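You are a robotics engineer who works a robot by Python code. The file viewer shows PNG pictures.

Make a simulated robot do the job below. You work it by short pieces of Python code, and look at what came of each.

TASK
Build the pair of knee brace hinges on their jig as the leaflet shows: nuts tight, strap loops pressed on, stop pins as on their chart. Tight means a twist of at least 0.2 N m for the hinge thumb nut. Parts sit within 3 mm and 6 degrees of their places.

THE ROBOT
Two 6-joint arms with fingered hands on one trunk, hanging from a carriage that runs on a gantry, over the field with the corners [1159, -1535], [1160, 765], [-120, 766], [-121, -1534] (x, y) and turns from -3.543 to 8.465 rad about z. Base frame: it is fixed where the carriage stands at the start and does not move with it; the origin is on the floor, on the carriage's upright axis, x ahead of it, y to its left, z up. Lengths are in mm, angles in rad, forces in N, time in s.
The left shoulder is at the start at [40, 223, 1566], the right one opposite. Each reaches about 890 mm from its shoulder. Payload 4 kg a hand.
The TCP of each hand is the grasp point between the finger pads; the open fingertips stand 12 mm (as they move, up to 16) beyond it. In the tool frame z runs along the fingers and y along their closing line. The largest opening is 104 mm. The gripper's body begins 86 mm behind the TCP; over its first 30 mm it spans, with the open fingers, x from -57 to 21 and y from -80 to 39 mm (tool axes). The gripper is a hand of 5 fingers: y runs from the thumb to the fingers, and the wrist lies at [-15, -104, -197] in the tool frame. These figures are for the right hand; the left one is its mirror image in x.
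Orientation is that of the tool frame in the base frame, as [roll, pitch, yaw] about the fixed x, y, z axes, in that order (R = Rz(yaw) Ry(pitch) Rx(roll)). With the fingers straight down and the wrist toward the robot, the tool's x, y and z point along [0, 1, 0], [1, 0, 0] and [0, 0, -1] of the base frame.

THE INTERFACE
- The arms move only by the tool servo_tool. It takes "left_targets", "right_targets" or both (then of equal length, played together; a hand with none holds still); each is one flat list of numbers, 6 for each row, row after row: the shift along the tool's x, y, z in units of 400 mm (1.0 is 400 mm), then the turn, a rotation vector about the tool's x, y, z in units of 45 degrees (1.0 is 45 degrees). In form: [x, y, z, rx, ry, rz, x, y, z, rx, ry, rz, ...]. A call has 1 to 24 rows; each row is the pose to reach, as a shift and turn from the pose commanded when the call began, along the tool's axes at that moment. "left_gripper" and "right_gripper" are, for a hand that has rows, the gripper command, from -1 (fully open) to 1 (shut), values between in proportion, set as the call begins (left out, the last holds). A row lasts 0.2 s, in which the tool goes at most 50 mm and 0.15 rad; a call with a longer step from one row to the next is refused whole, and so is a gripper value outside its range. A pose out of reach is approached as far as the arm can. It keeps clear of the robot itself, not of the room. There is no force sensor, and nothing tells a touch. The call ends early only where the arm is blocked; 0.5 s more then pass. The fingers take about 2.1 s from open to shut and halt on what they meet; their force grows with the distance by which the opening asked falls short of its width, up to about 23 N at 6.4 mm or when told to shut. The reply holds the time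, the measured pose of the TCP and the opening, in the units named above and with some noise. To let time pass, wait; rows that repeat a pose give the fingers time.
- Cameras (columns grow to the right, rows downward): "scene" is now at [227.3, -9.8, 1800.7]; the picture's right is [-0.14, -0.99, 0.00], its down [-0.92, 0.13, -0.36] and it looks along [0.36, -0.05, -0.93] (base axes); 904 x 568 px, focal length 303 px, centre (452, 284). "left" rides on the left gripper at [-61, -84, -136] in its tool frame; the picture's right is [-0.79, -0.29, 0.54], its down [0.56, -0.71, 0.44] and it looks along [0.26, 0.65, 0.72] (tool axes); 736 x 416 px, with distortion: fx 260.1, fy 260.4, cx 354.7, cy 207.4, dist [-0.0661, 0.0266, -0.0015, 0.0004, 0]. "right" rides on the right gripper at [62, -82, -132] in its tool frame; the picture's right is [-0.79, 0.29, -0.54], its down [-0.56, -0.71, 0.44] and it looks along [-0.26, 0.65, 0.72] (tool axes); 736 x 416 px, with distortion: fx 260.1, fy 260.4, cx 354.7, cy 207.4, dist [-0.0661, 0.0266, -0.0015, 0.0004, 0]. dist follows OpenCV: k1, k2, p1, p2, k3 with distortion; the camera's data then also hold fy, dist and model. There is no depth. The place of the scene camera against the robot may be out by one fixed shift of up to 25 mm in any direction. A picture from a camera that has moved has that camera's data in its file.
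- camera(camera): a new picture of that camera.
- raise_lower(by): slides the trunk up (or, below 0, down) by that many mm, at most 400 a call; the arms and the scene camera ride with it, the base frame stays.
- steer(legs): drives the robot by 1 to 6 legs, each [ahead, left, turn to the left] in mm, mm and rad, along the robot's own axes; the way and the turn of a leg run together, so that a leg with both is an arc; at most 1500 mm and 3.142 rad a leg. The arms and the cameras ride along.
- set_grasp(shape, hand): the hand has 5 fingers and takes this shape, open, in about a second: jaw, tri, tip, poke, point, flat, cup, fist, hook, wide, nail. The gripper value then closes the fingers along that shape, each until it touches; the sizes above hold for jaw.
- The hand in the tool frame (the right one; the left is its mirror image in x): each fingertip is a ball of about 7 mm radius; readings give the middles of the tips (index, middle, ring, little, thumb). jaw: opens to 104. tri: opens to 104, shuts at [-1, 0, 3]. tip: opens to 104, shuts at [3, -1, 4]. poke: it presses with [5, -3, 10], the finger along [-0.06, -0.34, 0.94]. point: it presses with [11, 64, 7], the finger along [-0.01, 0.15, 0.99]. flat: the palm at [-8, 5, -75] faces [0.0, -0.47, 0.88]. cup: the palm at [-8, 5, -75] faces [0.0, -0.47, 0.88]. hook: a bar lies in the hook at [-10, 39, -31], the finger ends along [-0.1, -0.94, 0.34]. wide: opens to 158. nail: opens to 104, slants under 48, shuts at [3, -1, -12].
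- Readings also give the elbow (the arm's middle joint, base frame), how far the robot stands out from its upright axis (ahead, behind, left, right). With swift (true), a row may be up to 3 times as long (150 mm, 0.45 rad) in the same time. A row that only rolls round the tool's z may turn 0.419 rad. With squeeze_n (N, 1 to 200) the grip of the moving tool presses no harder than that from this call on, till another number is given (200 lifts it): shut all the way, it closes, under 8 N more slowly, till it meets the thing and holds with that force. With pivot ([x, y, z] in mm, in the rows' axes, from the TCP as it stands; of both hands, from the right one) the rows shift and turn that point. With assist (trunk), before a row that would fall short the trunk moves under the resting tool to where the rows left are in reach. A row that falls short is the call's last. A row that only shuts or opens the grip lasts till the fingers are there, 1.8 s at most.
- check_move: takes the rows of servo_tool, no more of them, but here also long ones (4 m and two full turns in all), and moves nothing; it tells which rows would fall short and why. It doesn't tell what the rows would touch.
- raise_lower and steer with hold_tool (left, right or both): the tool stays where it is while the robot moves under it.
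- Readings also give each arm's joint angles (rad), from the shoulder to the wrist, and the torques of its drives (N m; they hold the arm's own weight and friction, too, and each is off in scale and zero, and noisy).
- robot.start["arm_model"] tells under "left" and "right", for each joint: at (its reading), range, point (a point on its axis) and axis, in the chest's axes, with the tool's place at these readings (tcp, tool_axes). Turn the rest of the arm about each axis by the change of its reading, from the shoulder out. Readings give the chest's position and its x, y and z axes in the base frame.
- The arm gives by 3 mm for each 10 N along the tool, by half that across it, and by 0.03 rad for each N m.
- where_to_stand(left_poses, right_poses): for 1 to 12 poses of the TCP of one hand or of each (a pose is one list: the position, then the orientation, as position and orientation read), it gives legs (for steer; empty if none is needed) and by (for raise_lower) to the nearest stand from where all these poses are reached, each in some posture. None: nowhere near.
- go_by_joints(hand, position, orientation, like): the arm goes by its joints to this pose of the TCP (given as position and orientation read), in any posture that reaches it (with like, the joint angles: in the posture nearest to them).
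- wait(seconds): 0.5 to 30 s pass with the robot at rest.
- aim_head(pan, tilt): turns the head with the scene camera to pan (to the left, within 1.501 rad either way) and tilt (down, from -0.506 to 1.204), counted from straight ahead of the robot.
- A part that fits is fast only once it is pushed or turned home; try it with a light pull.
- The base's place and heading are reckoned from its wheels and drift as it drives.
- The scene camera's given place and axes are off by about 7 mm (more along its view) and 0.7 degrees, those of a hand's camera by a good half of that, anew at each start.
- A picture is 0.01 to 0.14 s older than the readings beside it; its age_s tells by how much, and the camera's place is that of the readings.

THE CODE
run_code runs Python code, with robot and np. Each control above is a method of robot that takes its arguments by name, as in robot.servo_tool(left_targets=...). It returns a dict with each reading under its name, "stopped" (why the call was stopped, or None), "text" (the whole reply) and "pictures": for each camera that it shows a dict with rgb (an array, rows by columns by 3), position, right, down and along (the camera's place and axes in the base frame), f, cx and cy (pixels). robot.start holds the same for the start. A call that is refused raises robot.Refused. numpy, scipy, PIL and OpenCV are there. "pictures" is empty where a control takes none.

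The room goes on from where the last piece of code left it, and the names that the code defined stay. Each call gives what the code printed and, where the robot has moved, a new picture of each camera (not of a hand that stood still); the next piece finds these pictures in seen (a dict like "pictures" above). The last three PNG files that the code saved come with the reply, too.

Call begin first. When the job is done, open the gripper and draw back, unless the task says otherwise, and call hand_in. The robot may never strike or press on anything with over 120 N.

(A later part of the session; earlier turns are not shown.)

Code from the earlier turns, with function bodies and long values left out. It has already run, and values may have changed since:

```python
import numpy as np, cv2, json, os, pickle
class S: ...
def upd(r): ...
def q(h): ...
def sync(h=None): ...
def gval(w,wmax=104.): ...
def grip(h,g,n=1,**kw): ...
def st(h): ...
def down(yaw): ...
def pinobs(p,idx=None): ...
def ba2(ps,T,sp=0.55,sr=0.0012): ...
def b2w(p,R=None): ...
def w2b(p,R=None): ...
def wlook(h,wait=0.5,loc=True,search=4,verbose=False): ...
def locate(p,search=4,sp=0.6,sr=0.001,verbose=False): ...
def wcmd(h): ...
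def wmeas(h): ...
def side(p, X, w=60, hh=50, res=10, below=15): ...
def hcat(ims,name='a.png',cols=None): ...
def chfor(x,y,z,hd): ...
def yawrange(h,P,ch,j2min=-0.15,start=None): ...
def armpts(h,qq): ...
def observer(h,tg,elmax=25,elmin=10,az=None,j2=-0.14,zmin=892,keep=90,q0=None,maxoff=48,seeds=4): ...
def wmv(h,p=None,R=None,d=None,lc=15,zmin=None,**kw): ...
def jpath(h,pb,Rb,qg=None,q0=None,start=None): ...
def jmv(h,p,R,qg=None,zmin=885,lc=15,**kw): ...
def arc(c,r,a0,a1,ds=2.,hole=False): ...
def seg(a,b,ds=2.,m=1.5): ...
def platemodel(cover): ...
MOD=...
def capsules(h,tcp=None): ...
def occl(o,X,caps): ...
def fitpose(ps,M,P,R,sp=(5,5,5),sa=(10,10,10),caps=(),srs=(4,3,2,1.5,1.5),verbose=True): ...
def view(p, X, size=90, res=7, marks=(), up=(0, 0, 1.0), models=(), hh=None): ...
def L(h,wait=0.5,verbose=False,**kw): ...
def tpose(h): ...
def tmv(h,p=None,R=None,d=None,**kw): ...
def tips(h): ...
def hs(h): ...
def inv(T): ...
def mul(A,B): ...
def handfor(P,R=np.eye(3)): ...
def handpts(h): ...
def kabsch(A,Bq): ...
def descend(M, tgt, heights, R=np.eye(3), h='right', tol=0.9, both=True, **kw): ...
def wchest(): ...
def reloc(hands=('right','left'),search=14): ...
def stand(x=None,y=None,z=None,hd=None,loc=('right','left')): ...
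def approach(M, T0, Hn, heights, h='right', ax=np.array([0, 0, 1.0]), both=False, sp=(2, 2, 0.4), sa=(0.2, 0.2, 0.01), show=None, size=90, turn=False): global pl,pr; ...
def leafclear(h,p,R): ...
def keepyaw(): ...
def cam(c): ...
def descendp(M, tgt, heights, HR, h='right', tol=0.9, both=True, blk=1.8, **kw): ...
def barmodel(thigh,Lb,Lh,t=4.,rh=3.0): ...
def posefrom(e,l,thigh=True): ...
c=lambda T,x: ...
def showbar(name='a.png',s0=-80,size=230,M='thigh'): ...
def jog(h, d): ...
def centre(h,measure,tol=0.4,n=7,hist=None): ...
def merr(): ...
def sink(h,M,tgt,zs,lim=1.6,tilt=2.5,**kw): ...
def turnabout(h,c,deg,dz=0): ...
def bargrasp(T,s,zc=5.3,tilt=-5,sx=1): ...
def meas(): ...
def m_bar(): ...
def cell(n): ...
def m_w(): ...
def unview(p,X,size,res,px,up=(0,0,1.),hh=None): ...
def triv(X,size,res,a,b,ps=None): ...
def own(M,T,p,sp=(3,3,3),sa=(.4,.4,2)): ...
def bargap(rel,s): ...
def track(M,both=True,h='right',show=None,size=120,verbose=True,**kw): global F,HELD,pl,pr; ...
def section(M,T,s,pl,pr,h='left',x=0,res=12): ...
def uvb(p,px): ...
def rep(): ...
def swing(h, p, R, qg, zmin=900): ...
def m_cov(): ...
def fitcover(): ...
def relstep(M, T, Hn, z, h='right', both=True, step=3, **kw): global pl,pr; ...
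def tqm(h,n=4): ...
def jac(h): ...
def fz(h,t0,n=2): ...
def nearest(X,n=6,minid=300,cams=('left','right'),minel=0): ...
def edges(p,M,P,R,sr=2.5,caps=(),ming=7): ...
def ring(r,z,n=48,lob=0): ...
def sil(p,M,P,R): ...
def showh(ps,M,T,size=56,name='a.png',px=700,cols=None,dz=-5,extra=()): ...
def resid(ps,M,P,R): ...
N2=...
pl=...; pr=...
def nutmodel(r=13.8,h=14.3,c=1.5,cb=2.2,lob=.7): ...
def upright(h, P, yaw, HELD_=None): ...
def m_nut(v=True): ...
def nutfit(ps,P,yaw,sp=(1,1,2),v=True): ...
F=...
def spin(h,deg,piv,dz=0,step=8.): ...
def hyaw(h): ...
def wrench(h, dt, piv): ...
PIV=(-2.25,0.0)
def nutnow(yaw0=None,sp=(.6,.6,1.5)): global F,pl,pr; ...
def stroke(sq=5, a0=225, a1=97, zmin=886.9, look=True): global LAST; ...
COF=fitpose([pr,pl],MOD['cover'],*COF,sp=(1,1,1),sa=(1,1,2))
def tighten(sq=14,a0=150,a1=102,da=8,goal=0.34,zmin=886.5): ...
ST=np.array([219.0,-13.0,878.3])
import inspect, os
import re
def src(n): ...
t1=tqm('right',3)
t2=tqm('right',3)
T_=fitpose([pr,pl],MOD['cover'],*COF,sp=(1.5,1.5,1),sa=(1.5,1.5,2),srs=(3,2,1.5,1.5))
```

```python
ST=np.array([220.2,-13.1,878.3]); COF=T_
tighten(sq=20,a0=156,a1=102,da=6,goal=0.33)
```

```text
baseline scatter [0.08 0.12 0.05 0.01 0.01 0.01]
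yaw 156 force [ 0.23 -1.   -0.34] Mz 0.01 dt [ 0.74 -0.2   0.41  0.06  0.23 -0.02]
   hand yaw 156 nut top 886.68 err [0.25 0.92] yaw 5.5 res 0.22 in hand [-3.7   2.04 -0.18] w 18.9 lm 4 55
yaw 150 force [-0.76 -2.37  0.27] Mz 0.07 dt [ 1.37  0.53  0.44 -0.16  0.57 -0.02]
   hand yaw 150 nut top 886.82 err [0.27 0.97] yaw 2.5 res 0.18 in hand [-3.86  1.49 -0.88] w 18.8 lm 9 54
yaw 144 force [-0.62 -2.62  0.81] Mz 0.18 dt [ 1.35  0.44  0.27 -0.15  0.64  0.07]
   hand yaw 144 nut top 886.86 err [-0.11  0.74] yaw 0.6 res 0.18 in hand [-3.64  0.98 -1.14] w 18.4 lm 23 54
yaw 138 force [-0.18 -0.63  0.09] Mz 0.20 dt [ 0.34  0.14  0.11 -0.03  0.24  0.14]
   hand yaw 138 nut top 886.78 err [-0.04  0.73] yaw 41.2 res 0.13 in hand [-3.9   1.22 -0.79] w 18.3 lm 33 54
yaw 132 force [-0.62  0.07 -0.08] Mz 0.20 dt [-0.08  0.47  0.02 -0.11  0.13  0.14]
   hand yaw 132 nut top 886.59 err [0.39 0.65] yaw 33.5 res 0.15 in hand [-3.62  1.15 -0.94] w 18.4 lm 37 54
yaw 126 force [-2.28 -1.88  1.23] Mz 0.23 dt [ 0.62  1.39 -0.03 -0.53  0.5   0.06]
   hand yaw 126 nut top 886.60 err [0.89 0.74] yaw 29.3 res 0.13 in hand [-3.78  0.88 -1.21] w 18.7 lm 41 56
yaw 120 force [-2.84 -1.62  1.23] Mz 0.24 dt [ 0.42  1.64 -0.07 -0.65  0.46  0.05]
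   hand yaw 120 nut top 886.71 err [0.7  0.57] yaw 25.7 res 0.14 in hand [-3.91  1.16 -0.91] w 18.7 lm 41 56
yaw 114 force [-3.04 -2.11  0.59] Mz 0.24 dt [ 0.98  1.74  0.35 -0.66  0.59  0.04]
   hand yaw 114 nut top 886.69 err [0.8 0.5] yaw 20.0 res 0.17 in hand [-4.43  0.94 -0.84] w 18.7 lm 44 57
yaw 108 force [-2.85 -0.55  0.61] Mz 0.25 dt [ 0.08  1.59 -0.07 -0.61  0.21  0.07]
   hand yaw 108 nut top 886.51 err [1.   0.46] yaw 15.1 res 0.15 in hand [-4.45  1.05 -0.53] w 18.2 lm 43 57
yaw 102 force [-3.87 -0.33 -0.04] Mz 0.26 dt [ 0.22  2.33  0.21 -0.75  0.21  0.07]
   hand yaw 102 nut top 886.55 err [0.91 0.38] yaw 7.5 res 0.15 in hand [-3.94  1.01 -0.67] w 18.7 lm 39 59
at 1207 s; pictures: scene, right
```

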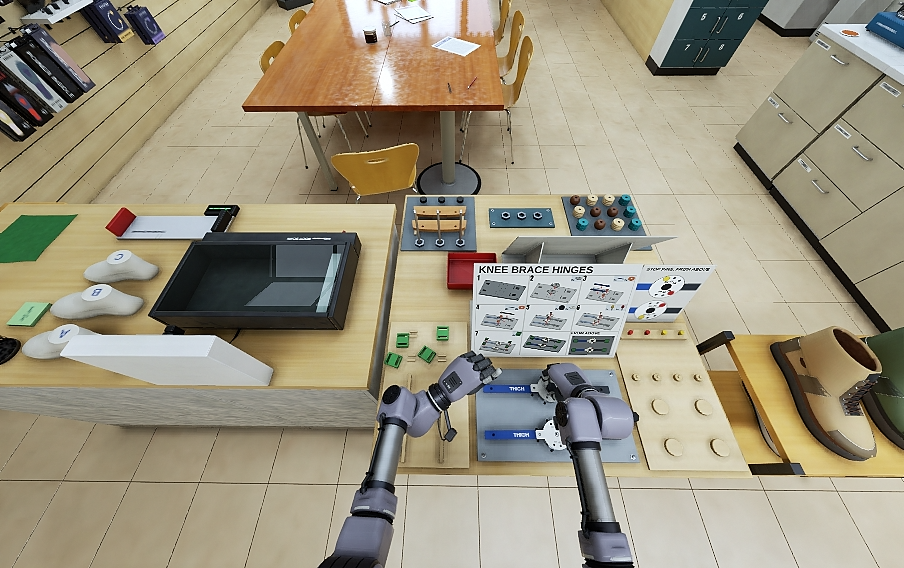

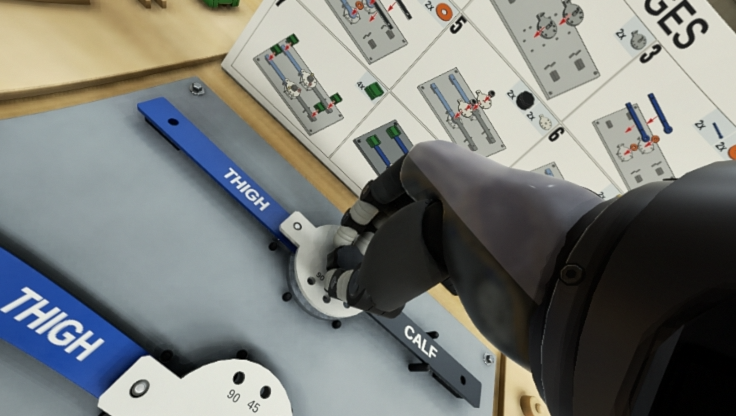

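```python
t1=tqm('right',3)
grip('right',gval(38)); upd(robot.wait(seconds=0.5)); t2=tqm('right',3)
print(wrench('right',t1-t2,PIV),t1-t2)
nutnow()
ST=np.array([219.6,-13.3,878.3])
tighten(sq=23,a0=156,a1=108,da=6,goal=0.34)
```

```text
[-3.67 -0.49  0.22  0.03  0.03  0.27] [ 0.33  2.    0.05 -0.77  0.17  0.06]
   hand yaw 102 nut top 886.44 err [0.85 0.25] yaw 7.6 res 0.26 in hand [-2.4   0.94 -0.49] w 38.4 lm 41 56
baseline scatter [0.07 0.11 0.05 0.01 0.01 0.01]
yaw 156 force [ 0.02 -0.6  -1.12] Mz 0.03 dt [ 0.69 -0.01  0.66  0.07  0.2  -0.01]
   hand yaw 156 nut top 887.08 err [-0.46  0.37] yaw 32.6 res 0.27 in hand [-4.37  2.36 -1.64] w 18.5 lm 4 55
yaw 150 force [-1.61 -2.45  1.04] Mz 0.10 dt [ 1.1   0.98  0.19 -0.43  0.6  -0.04]
   hand yaw 150 nut top 886.73 err [0.85 1.27] yaw 7.9 res 0.20 in hand [-5.    0.34 -1.39] w 17.6 lm 8 55
yaw 144 force [-1.65 -2.51  0.57] Mz 0.24 dt [ 1.37  1.16  0.28 -0.37  0.7   0.09]
   hand yaw 144 nut top 886.62 err [1.41 1.16] yaw 6.5 res 0.18 in hand [-5.44  0.47 -0.6 ] w 17.3 lm 23 55
yaw 138 force [-2.33  0.65 -1.02] Mz 0.25 dt [ 0.08  1.54  0.05 -0.48  0.11  0.15]
   hand yaw 138 nut top 886.78 err [1.19 1.02] yaw 1.0 res 0.17 in hand [-5.17  0.69 -0.84] w 16.8 lm 32 55
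yaw 132 force [-2.53 -1.45  0.92] Mz 0.29 dt [ 0.45  1.53 -0.02 -0.61  0.5   0.1 ]
   hand yaw 132 nut top 886.97 err [0.64 0.73] yaw 21.6 res 0.16 in hand [-4.54  0.92 -1.22] w 17.1 lm 39 56
yaw 126 force [-3.22 -0.39 -1.94] Mz 0.33 dt [ 1.05  1.84  0.78 -0.72  0.47  0.14]
   hand yaw 126 nut top 886.81 err [1.36 1.15] yaw 36.5 res 0.19 in hand [-6.04  0.8  -0.57] w 17.1 lm 41 55
yaw 120 force [-4.33 -1.69  1.07] Mz 0.31 dt [ 0.59  2.65 -0.05 -0.94  0.55  0.06]
   hand yaw 120 nut top 886.69 err [1.26 0.92] yaw 30.6 res 0.19 in hand [-5.51  0.23 -1.43] w 17.0 lm 41 56
yaw 114 force [-8.56 -1.35  1.04] Mz 0.14 dt [ 0.16  4.76  0.11 -1.92  0.59 -0.29]
   hand yaw 114 nut top 887.16 err [0.06 0.18] yaw 34.6 res 0.10 in hand [-8.46  0.2  -2.11] w 17.3 lm 43 56
yaw 108 force [-12.21  -2.19   1.66] Mz -0.02 dt [ 0.78  7.18  0.02 -2.55  0.62 -0.49]
   hand yaw 108 nut top 887.32 err [0.16 0.43] yaw 34.3 res 0.12 in hand [-9.6   0.89 -2.29] w 16.8 lm 42 57
at 1266 s; pictures: scene, right
```

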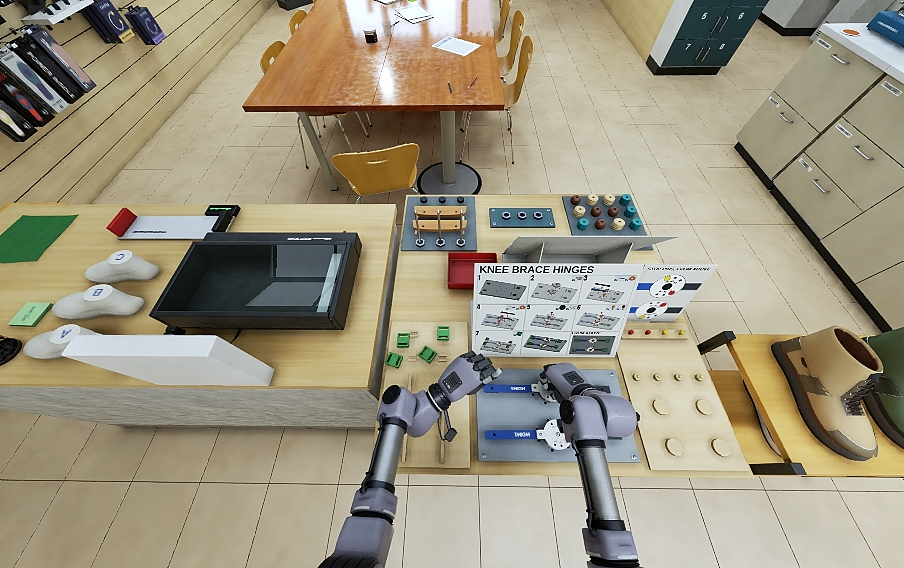

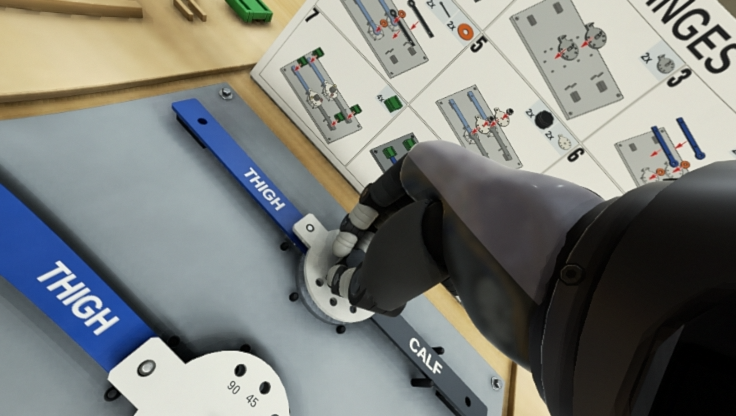

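```python
t1=tqm('right',2)
grip('right',gval(42)); upd(robot.wait(seconds=0.5)); t2=tqm('right',3)
print(wrench('right',t1-t2,PIV),t1-t2)
nutnow()
T_=fitpose([pr,pl],MOD['cover'],*COF,sp=(1.5,1.5,1),sa=(1.5,1.5,2),srs=(3,2,1.5,1.5))
hcat([view(p,np.array([219.8,-13.3,868]),100,8,models=[(MOD['cover'],*T_)],marks=sil(p,MOD['nut'],*F)) for p in (pr,pl)],'a.png')
```

```text
[-12.39  -1.95   1.19   0.03  -0.04  -0.05] [ 0.84  7.45  0.09 -2.54  0.59 -0.49]
   hand yaw 108 nut top 886.50 err [1.31 0.45] yaw 35.1 res 0.24 in hand [-3.74  1.61 -0.88] w 44.0 lm 42 55
fit P [220.81 -13.25 872.1 ] tilt/yaw [ 0.04 -0.34 -1.5 ] sd [0.06 0.07 0.06 0.13 0.09 0.13] n [96, 136] med 0.17
at 1271 s; pictures: scene, right, a.png
```

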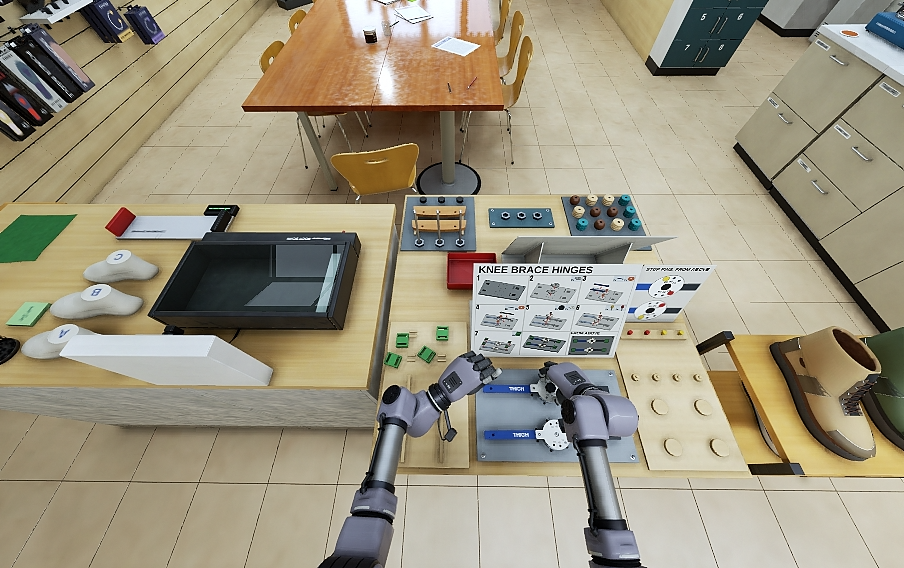

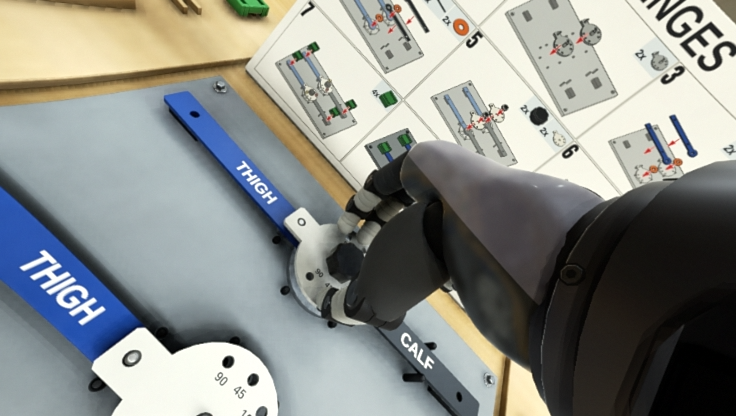

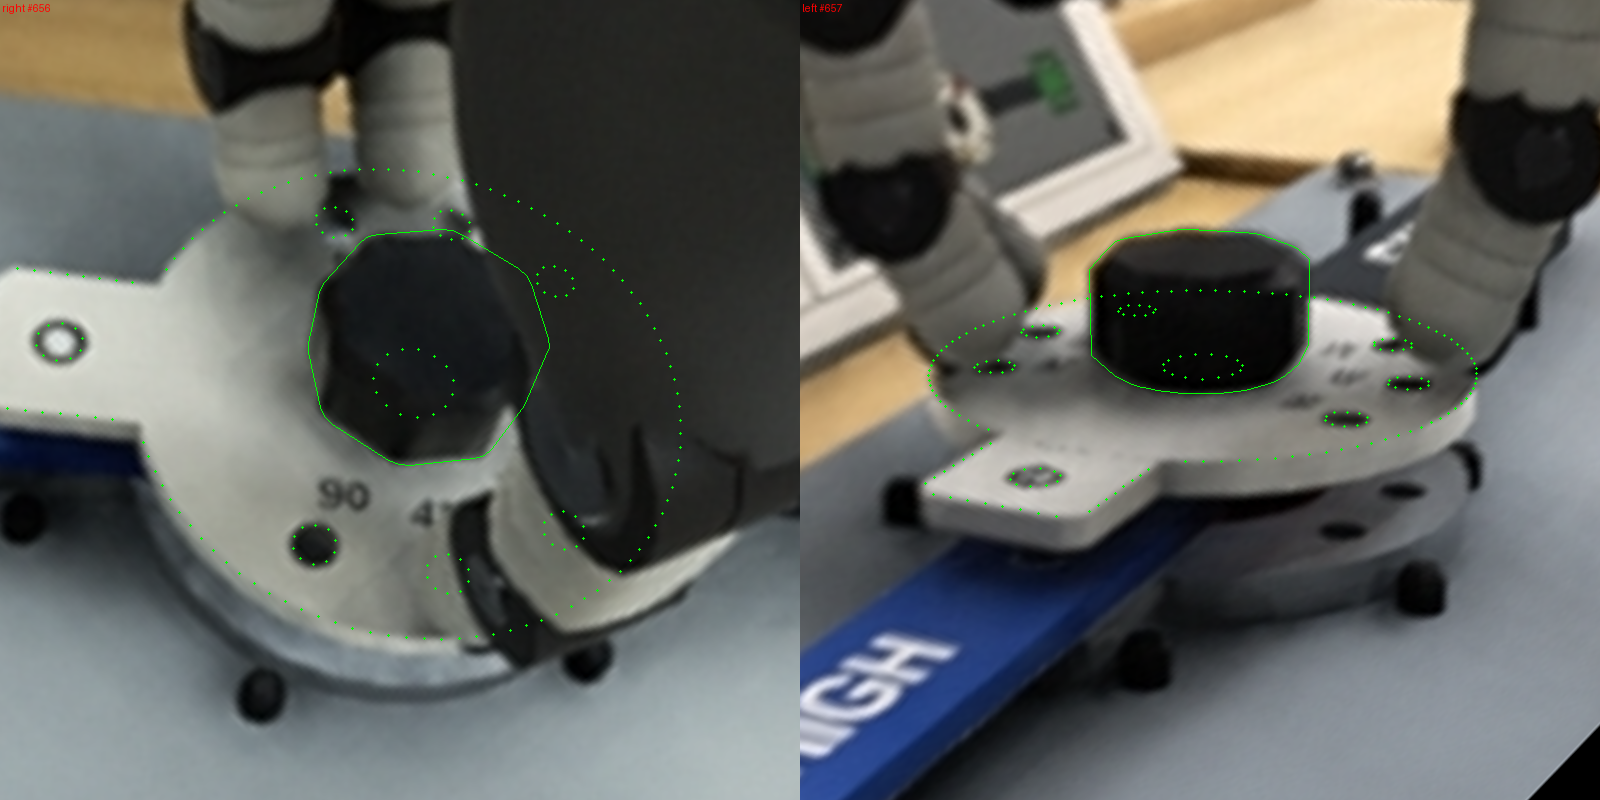

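```python
COF=T_
wmv('right',d=[0,0,70],step=15)
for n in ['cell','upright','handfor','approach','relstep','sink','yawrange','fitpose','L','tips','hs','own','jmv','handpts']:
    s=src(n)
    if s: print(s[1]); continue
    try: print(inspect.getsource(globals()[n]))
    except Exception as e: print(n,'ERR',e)
```

```text
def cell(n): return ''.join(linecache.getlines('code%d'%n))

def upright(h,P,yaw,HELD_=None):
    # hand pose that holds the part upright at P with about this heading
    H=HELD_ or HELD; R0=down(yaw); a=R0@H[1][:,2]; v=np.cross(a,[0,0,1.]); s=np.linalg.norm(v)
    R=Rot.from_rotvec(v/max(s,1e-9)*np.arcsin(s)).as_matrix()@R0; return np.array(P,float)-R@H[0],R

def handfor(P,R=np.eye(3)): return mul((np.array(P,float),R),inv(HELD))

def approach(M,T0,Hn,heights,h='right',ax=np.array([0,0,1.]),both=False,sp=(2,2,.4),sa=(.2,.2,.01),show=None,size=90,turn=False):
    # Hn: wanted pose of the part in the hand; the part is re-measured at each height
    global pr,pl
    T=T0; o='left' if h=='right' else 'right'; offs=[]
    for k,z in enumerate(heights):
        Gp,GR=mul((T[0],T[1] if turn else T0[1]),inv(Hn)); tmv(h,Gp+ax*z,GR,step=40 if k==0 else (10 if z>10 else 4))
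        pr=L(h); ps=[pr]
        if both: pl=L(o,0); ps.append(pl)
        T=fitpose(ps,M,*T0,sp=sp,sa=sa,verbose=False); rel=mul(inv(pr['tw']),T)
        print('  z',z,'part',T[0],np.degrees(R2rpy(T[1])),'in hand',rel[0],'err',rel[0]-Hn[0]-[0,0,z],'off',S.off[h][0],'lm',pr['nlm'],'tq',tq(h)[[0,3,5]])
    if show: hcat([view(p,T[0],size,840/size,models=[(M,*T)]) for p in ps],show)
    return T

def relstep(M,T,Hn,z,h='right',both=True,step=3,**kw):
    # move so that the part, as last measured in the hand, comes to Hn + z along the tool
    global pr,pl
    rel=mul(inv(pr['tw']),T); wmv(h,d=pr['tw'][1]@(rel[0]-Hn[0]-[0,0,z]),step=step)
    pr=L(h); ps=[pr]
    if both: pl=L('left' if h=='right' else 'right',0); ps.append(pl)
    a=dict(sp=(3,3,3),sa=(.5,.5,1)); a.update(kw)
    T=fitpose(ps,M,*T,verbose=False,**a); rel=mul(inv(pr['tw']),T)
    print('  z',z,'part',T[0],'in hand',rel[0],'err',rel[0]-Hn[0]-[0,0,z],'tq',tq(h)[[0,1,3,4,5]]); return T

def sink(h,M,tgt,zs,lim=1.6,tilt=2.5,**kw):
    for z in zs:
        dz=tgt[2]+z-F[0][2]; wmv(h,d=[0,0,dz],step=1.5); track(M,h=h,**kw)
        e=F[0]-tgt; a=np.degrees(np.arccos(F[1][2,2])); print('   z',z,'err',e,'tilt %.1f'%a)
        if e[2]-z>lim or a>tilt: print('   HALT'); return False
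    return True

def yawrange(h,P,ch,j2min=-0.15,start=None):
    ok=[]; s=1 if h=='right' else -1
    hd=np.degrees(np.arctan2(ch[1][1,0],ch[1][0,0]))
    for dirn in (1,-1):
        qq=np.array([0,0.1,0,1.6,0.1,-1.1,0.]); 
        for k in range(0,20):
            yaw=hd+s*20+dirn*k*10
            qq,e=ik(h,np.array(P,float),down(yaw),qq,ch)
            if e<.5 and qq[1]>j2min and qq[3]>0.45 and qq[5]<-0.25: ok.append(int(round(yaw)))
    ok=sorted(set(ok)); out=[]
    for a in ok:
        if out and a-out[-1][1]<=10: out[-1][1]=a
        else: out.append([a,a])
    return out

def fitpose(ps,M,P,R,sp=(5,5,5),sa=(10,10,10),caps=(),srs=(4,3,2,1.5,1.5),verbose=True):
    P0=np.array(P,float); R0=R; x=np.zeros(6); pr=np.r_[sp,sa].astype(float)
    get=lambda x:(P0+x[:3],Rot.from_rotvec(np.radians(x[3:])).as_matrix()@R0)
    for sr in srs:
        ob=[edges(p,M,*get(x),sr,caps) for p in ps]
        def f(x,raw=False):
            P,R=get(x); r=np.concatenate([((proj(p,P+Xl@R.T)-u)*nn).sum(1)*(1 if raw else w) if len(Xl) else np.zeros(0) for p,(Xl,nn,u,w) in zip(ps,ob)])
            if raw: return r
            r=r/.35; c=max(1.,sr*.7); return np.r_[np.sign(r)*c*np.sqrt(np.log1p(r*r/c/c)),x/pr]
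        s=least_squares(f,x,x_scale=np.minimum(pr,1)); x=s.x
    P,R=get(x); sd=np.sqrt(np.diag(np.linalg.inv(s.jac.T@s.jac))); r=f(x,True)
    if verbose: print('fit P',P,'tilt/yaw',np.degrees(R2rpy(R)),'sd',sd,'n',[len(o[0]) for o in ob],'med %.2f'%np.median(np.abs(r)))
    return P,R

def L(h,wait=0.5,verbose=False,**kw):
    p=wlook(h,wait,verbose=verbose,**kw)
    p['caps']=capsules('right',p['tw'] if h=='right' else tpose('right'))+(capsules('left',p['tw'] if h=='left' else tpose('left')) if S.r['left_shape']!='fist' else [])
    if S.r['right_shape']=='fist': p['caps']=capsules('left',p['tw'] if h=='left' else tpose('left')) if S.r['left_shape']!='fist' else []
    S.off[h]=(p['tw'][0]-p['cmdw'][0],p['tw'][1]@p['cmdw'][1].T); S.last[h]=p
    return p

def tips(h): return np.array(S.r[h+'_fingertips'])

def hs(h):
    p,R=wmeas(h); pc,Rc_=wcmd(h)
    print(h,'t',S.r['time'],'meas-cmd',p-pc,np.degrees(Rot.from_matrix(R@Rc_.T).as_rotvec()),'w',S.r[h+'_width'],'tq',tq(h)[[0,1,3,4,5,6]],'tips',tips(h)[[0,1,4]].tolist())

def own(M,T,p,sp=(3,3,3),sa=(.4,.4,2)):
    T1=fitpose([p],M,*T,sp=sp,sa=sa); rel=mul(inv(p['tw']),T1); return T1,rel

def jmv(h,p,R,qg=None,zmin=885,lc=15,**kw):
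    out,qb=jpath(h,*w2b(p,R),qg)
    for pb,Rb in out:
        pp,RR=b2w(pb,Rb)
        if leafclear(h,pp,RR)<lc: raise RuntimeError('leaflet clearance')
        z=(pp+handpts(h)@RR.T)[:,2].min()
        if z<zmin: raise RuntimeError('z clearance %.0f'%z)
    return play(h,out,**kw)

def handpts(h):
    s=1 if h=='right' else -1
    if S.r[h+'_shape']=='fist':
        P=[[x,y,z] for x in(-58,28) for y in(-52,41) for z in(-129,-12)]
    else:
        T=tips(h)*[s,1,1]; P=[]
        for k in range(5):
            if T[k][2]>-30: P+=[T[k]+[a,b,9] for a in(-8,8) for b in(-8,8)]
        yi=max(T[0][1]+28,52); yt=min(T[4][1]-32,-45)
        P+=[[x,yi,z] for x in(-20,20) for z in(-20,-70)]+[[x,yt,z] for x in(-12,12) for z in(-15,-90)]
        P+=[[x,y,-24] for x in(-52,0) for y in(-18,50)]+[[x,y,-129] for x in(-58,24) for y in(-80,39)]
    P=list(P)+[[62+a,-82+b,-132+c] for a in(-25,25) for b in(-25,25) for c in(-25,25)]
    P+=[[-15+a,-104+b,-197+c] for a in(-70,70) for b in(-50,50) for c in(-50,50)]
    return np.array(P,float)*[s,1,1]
at 1272 s; pictures: scene, right
```

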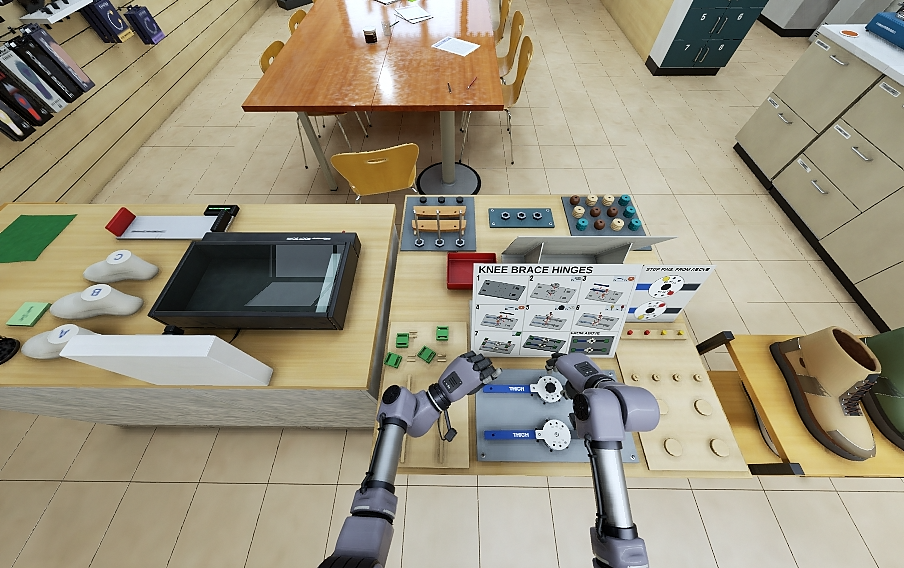

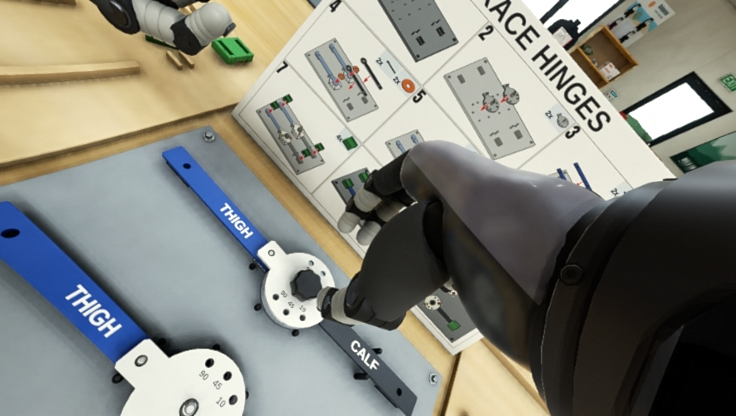

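```python
import linecache
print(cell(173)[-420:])
print(N2)
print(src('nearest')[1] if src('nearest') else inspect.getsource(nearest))
c0,C0=wchest()
for sx,sy in [(200,-500),(250,-500),(250,-540),(300,-520),(280,-560),(320,-560)]:
    ch=(np.array([sx,sy,1490.]),C0)
    print(sx,sy,yawrange('right',[431,-80,858],ch),yawrange('right',[512,-55,872],ch))
ps=nearest(N2[0])
print([ (p['cam'],p.get('i')) for p in ps[:6]] if isinstance(ps,list) else ps)
```

```text
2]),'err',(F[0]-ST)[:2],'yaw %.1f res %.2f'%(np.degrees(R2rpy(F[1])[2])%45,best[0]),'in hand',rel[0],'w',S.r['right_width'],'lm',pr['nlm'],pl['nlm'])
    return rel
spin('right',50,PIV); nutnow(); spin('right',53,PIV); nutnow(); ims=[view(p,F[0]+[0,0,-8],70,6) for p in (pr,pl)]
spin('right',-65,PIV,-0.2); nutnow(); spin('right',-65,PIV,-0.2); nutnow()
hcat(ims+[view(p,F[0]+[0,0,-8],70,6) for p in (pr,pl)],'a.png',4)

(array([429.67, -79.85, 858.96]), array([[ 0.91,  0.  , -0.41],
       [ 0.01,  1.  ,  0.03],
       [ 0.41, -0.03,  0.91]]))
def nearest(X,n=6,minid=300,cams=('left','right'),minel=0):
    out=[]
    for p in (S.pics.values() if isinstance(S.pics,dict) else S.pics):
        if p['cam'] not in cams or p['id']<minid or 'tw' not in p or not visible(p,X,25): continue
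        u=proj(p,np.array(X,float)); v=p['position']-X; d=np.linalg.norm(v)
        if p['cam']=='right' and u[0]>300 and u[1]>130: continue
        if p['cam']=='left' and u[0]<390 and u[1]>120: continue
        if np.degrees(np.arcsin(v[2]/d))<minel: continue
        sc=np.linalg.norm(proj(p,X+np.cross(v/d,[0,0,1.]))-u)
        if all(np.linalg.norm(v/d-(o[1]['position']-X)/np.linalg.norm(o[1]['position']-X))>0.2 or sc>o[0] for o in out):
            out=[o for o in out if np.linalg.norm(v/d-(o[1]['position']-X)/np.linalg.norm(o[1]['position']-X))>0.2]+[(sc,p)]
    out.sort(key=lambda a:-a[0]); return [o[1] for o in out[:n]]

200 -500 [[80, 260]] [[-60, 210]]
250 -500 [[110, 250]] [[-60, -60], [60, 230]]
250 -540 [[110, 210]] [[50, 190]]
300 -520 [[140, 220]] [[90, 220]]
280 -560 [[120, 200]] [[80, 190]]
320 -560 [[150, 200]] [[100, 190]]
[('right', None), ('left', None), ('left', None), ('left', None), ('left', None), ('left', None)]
at 1272 s; pictures: none, as the robot has not moved
```

```python
for sx,sy in [(150,-480),(170,-480),(170,-510),(190,-470),(190,-520)]:
    ch=(np.array([sx,sy,1490.]),C0)
    print(sx,sy,yawrange('right',[431,-80,858],ch),yawrange('right',[512,-55,872],ch))
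ln=lambda a,b:(np.linspace(a,b,30),(255,0,0))
ex=[ln([419.7,-140,851.3],[419.7,-20,851.3]),ln([440,-140,846.8],[440,-20,846.8])]
showh(ps,MOD['nut'],N2,90,px=530,cols=3,extra=ex); print([(p['id'],p['position'].round()) for p in ps])
```

```text
150 -480 [[-70, -50], [40, 260]] [[-80, 220]]
170 -480 [[-70, -70], [60, 260]] [[-80, 230]]
170 -510 [[-60, -60], [60, 230]] [[-50, 200]]
190 -470 [[80, 260]] [[-80, 250]]
190 -520 [[70, 220]] [[-40, 190]]
[(387, array([ 564., -127.,  961.])), (491, array([ 260., -103.,  958.])), (389, array([ 354., -110., 1014.])), (408, array([ 320., -153., 1026.])), (569, array([ -28., -121.,  959.])), (531, array([ 245., -194.,  952.]))]
at 1272 s; pictures: a.png
```

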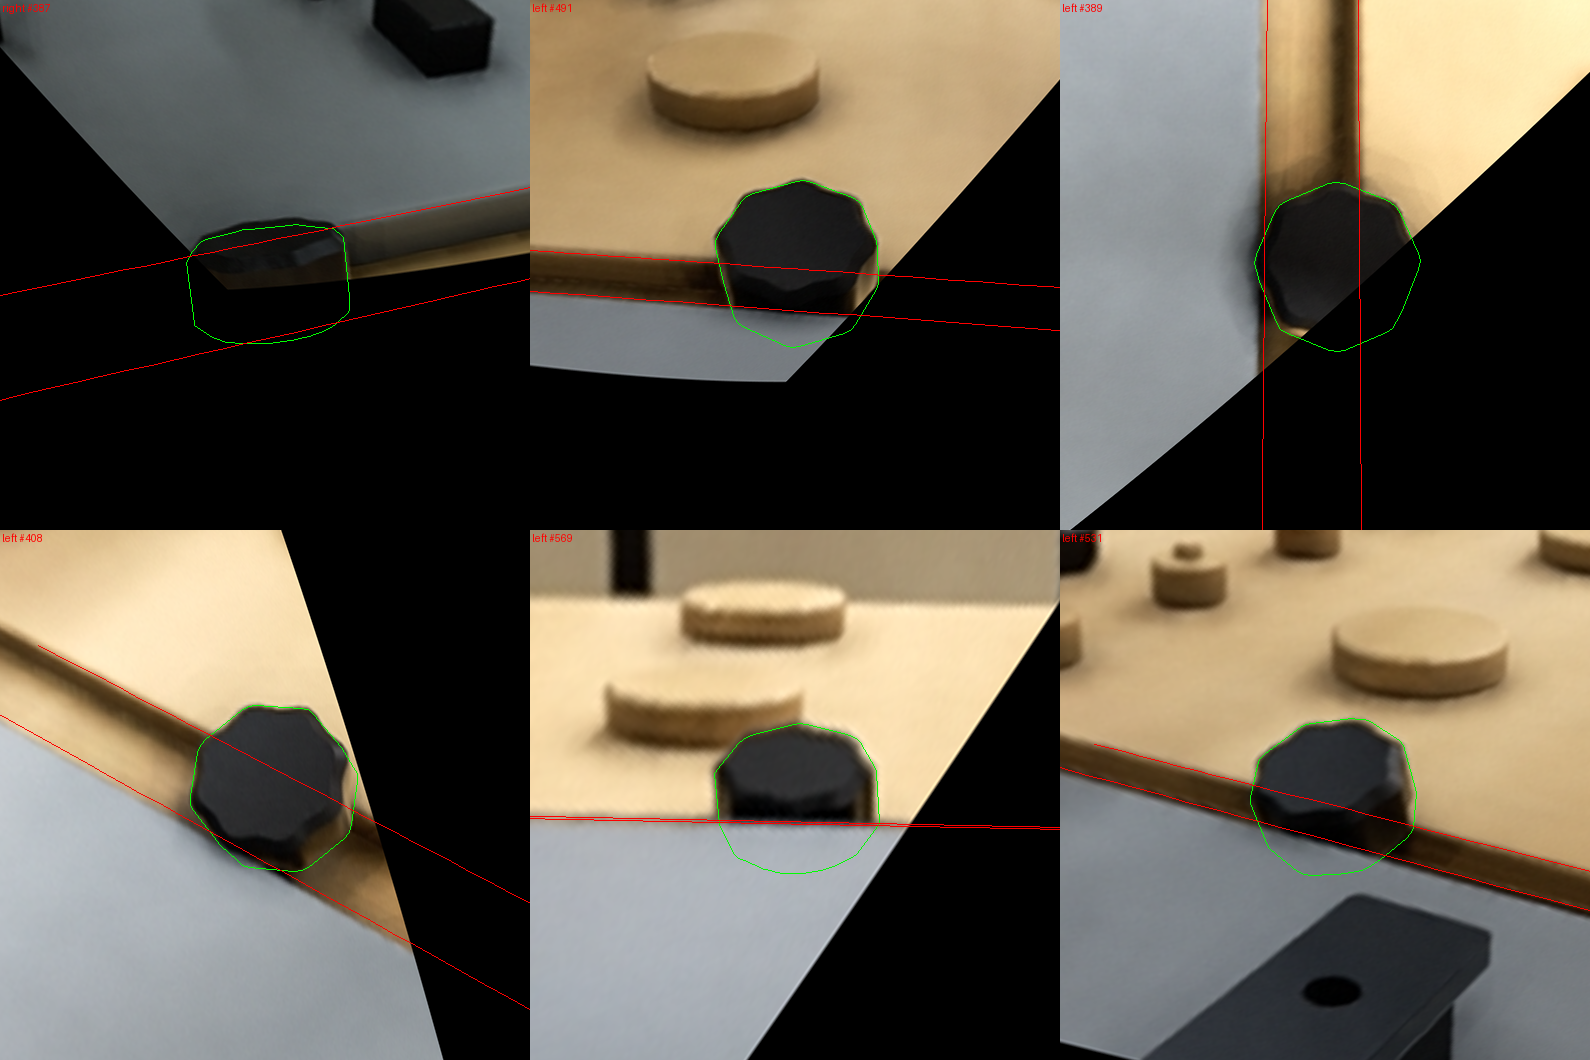

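```python
wmv('right',d=[0,-50,0],step=25); wmv('left',d=[0,-50,20],step=25)
upd(robot.set_grasp(shape='tip',hand='right')); sync()
stand(165,-480,1490)
tmv('right',[431,-80,925],down(90),step=25)
for w_ in (44,28,44):
    grip('right',gval(w_),squeeze_n=8); print(w_,S.r['right_width'],tips('right').tolist())
oL=observer('left',(430,-80,858),zmin=904,maxoff=42,az=(20,8),q0=q('left'),seeds=1,elmax=28)
wmv('left',*oL,zmin=897)
pr=L('right'); pl=L('left',0)
T=fitpose([pr,pl],dict(MOD['nut'],zlow=852.5),*N2,sp=(2,2,1),sa=(2,2,5)); print(pr['nlm'],pl['nlm'])
showh([pr,pl],MOD['nut'],T,90,px=800,extra=ex)
```

```text
stand [ 163.48 -481.59 1489.01] hd 89.82
  reloc right n 63 med 0.04 dp [ 0.89  1.92 -0.45] [-0.   -0.04  0.1 ]
  WB yaw 0.09 shift at the jig [ 1.24  1.52 -0.54] chest [ 165.09 -480.07 1488.56]
44 44.5 [[8.2, 28.8, 4.3], [-9.2, -3.2, -46.9], [-26.1, -7.5, -55.0], [-41.8, -9.9, -61.9], [0.0, -31.4, 3.1]]
28 27.5 [[7.9, 19.5, 3.6], [-9.2, -3.2, -46.9], [-26.1, -7.5, -55.0], [-41.8, -9.9, -61.9], [0.2, -23.3, 3.1]]
44 43.3 [[7.6, 27.9, 4.2], [-9.2, -3.2, -46.9], [-26.1, -7.5, -55.0], [-41.8, -9.9, -61.9], [0.0, -30.7, 2.4]]
observer left p [238.47 -20.29 971.1 ] d 325 px 588 259 el 18 az 12 cost 241 zmin 904 x range -60.0 259.0 q [ 0.12 -0.14  0.    1.14  1.75 -1.14 -2.03]
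fit P [430.02 -79.01 858.75] tilt/yaw [  0.81 -28.41  -0.66] sd [0.13 0.15 0.17 1.11 1.1  1.38] n [30, 41] med 0.24
41 0
at 1289 s; pictures: scene, right, left, a.png
```

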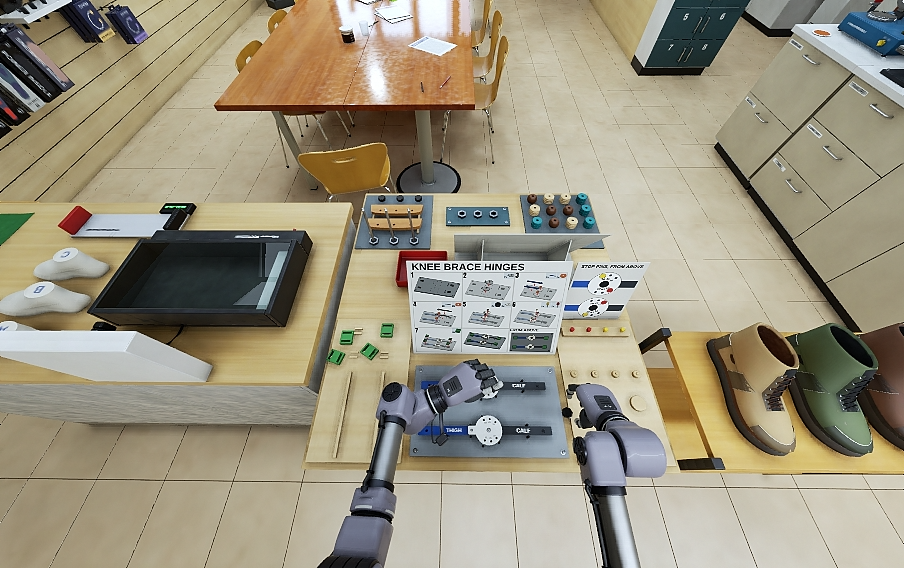

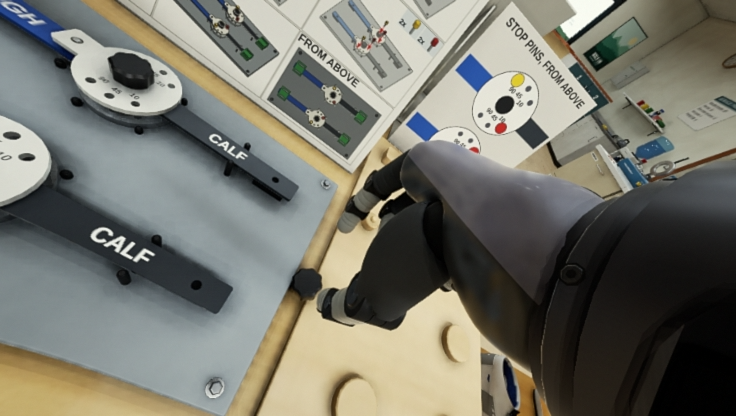

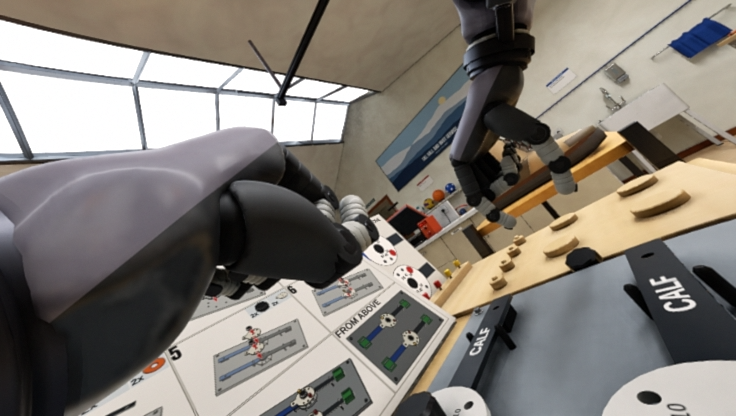

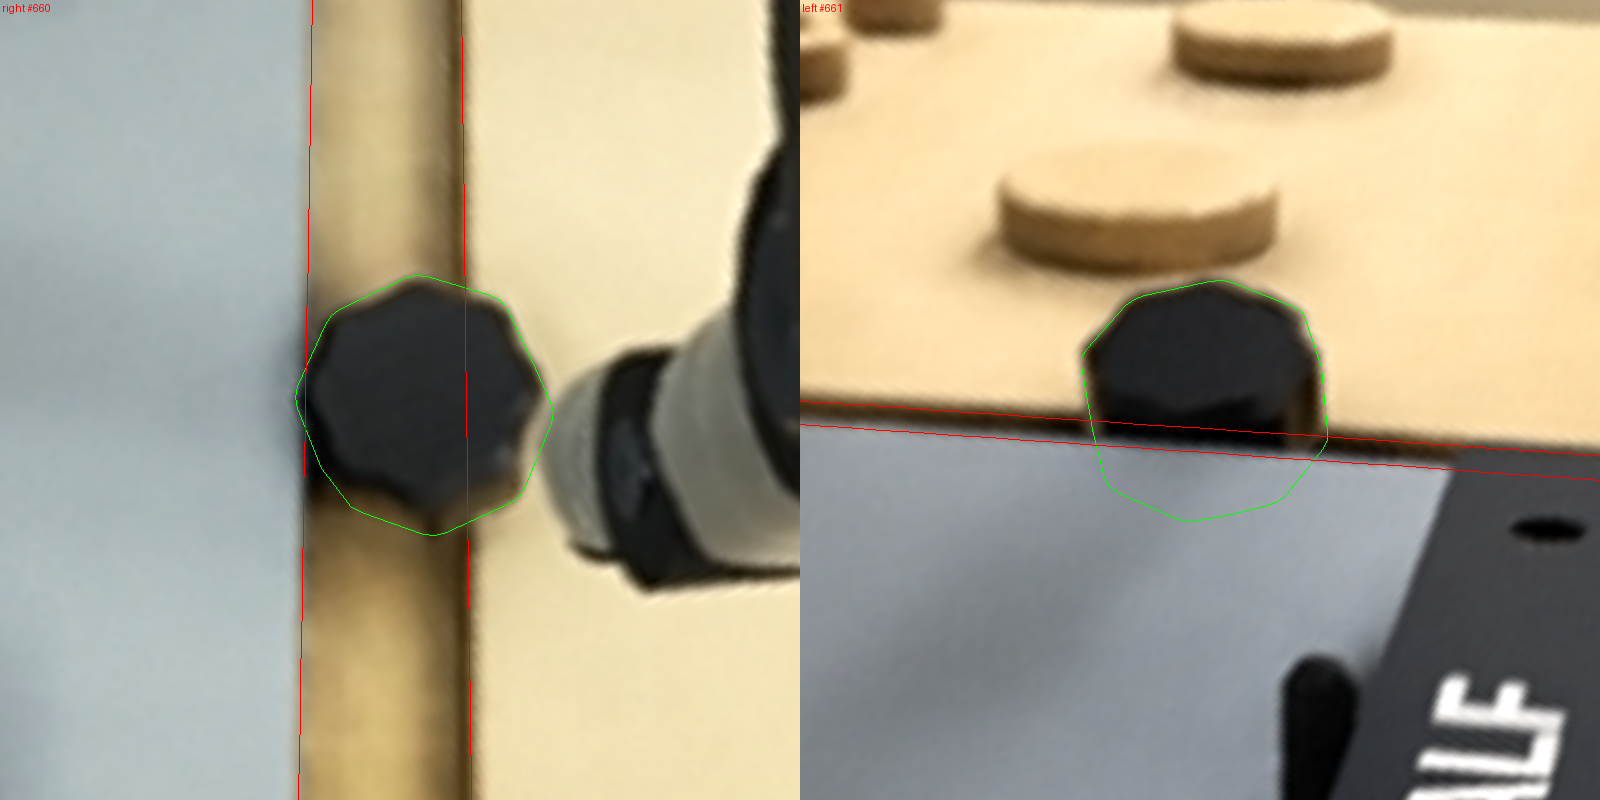

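```python
MN2=dict(MOD['nut'],zlow=852.5)
N2b=fitpose([pr,pl]+[S.pics[i] for i in (491,408,531)],MN2,*N2,sp=(2,2,1),sa=(2,2,5))
PC=np.array([4.05,-1.9,3.35]); Rh=down(80)
G=N2b[0]+N2b[1]@[0,0,-5.3]; print('pinch point',G)
Hn=mul(inv((G-Rh@PC,Rh)),N2b)
grip('right',gval(40),squeeze_n=6)
T=approach(MN2,N2b,Hn,[35,18],both=False,sp=(2,2,.3),sa=(.3,.3,.5))
pl=L('left',0)
def tipsw(h,p=None):
    P_,R_=(p['tw'] if p else tpose(h)); return P_+tips(h)@R_.T
print(tipsw('right',pr)[[0,4]])
showh([pr,pl],MOD['nut'],T,90,px=800,extra=ex+list(tipsw('right',pr)[[0,4]]))
```

```text
fit P [430.06 -79.7  858.73] tilt/yaw [ -0.9  -24.65   0.5 ] sd [0.05 0.06 0.09 0.52 0.55 0.49] n [33, 41, 107, 86, 54] med 0.44
pinch point [432.28 -79.76 853.92]
  z 35 part [430.18 -79.08 858.74] [ -0.9  -24.6    0.55] in hand [ 5.44 -3.08 33.8 ] err [-0.8  -0.85  0.27] off [-1.18  1.52  0.61] lm 13 tq [4.47 7.96 0.57]
  z 18 part [430.04 -78.47 858.68] [ -0.88 -24.5    0.52] in hand [ 5.95 -1.1  16.49] err [-0.29  1.12 -0.04] off [-1.87  1.07  0.55] lm 10 tq [4.78 7.63 0.55]
[[ 432.91  -51.05  870.99]
 [ 431.18 -106.01  872.49]]
at 1293 s; pictures: scene, right, a.png
```

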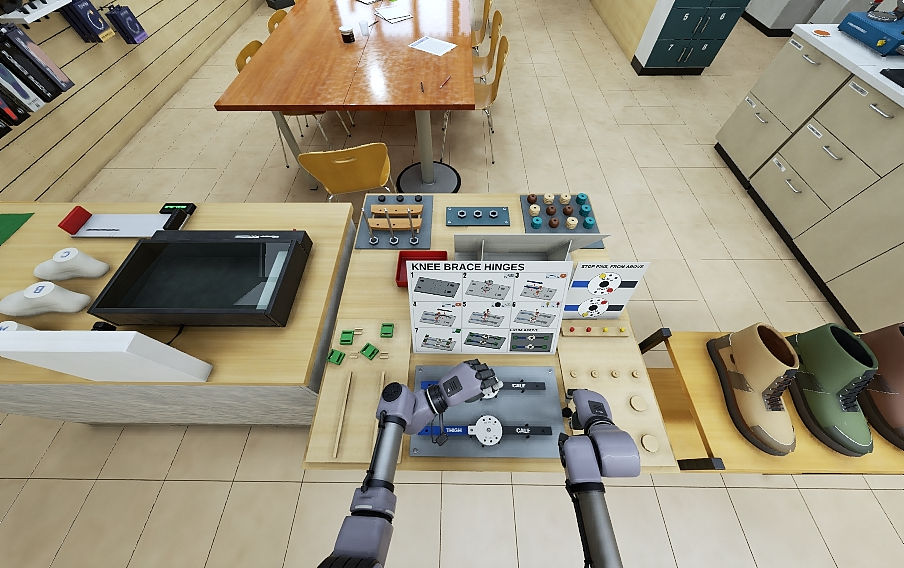

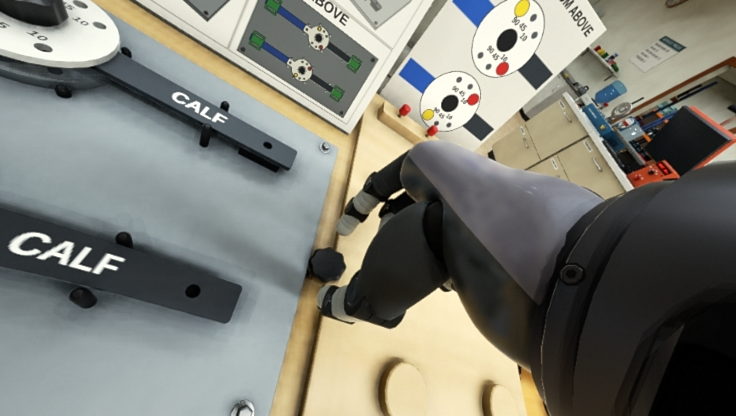

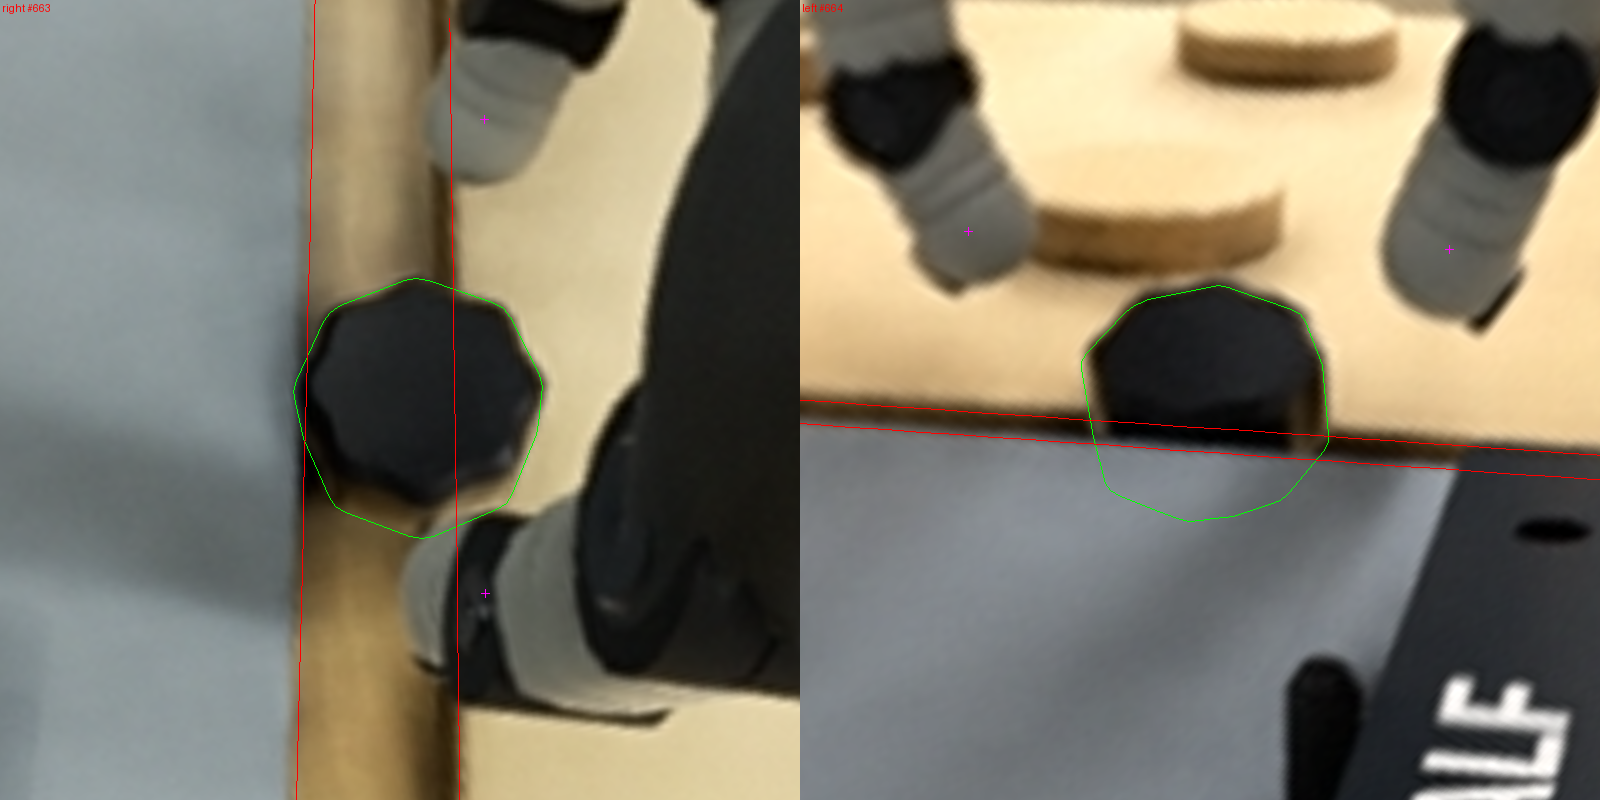

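```python
t0=tqm('right',3)
wmv('right',d=[0,0,-10],step=3); f,dt=fz('right',t0); pr=L('right'); print(f,tipsw('right',pr)[[0,4]])
wmv('right',d=[0,0,-4.5],step=2); f,dt=fz('right',t0); pr=L('right'); print(f,tipsw('right',pr)[[0,4]])
dz=854.2-tipsw('right',pr)[[0,4],2].mean()
if f[2]<1.5 and dz<-0.8:
    wmv('right',d=[0,0,dz],step=1.5); f,dt=fz('right',t0); pr=L('right'); print(f,tipsw('right',pr)[[0,4]])
pl=L('left',0)
T=fitpose([pr],MN2,*N2b,sp=(2,2,.3),sa=(.3,.3,.5)); print(mul(inv(pr['tw']),T)[0]-Hn[0])
showh([pr,pl],MOD['nut'],T,90,px=800,extra=ex+list(tipsw('right',pr)[[0,4]]))
```

```text
[ 0.19  0.2  -0.09] [[ 434.04  -51.2   860.1 ]
 [ 432.3  -106.15  861.6 ]]
[-0.06 -0.03  0.06] [[ 433.78  -51.55  855.57]
 [ 432.01 -106.51  857.05]]
[ 0.17  0.31 -0.42] [[ 433.92  -51.6   854.02]
 [ 432.19 -106.56  855.51]]
fit P [430.07 -78.42 858.71] tilt/yaw [ -0.88 -24.53   0.49] sd [0.18 0.21 0.29 0.3  0.3  0.48] n [45] med 0.26
[0.7  1.54 0.96]
at 1301 s; pictures: scene, right, a.png
```

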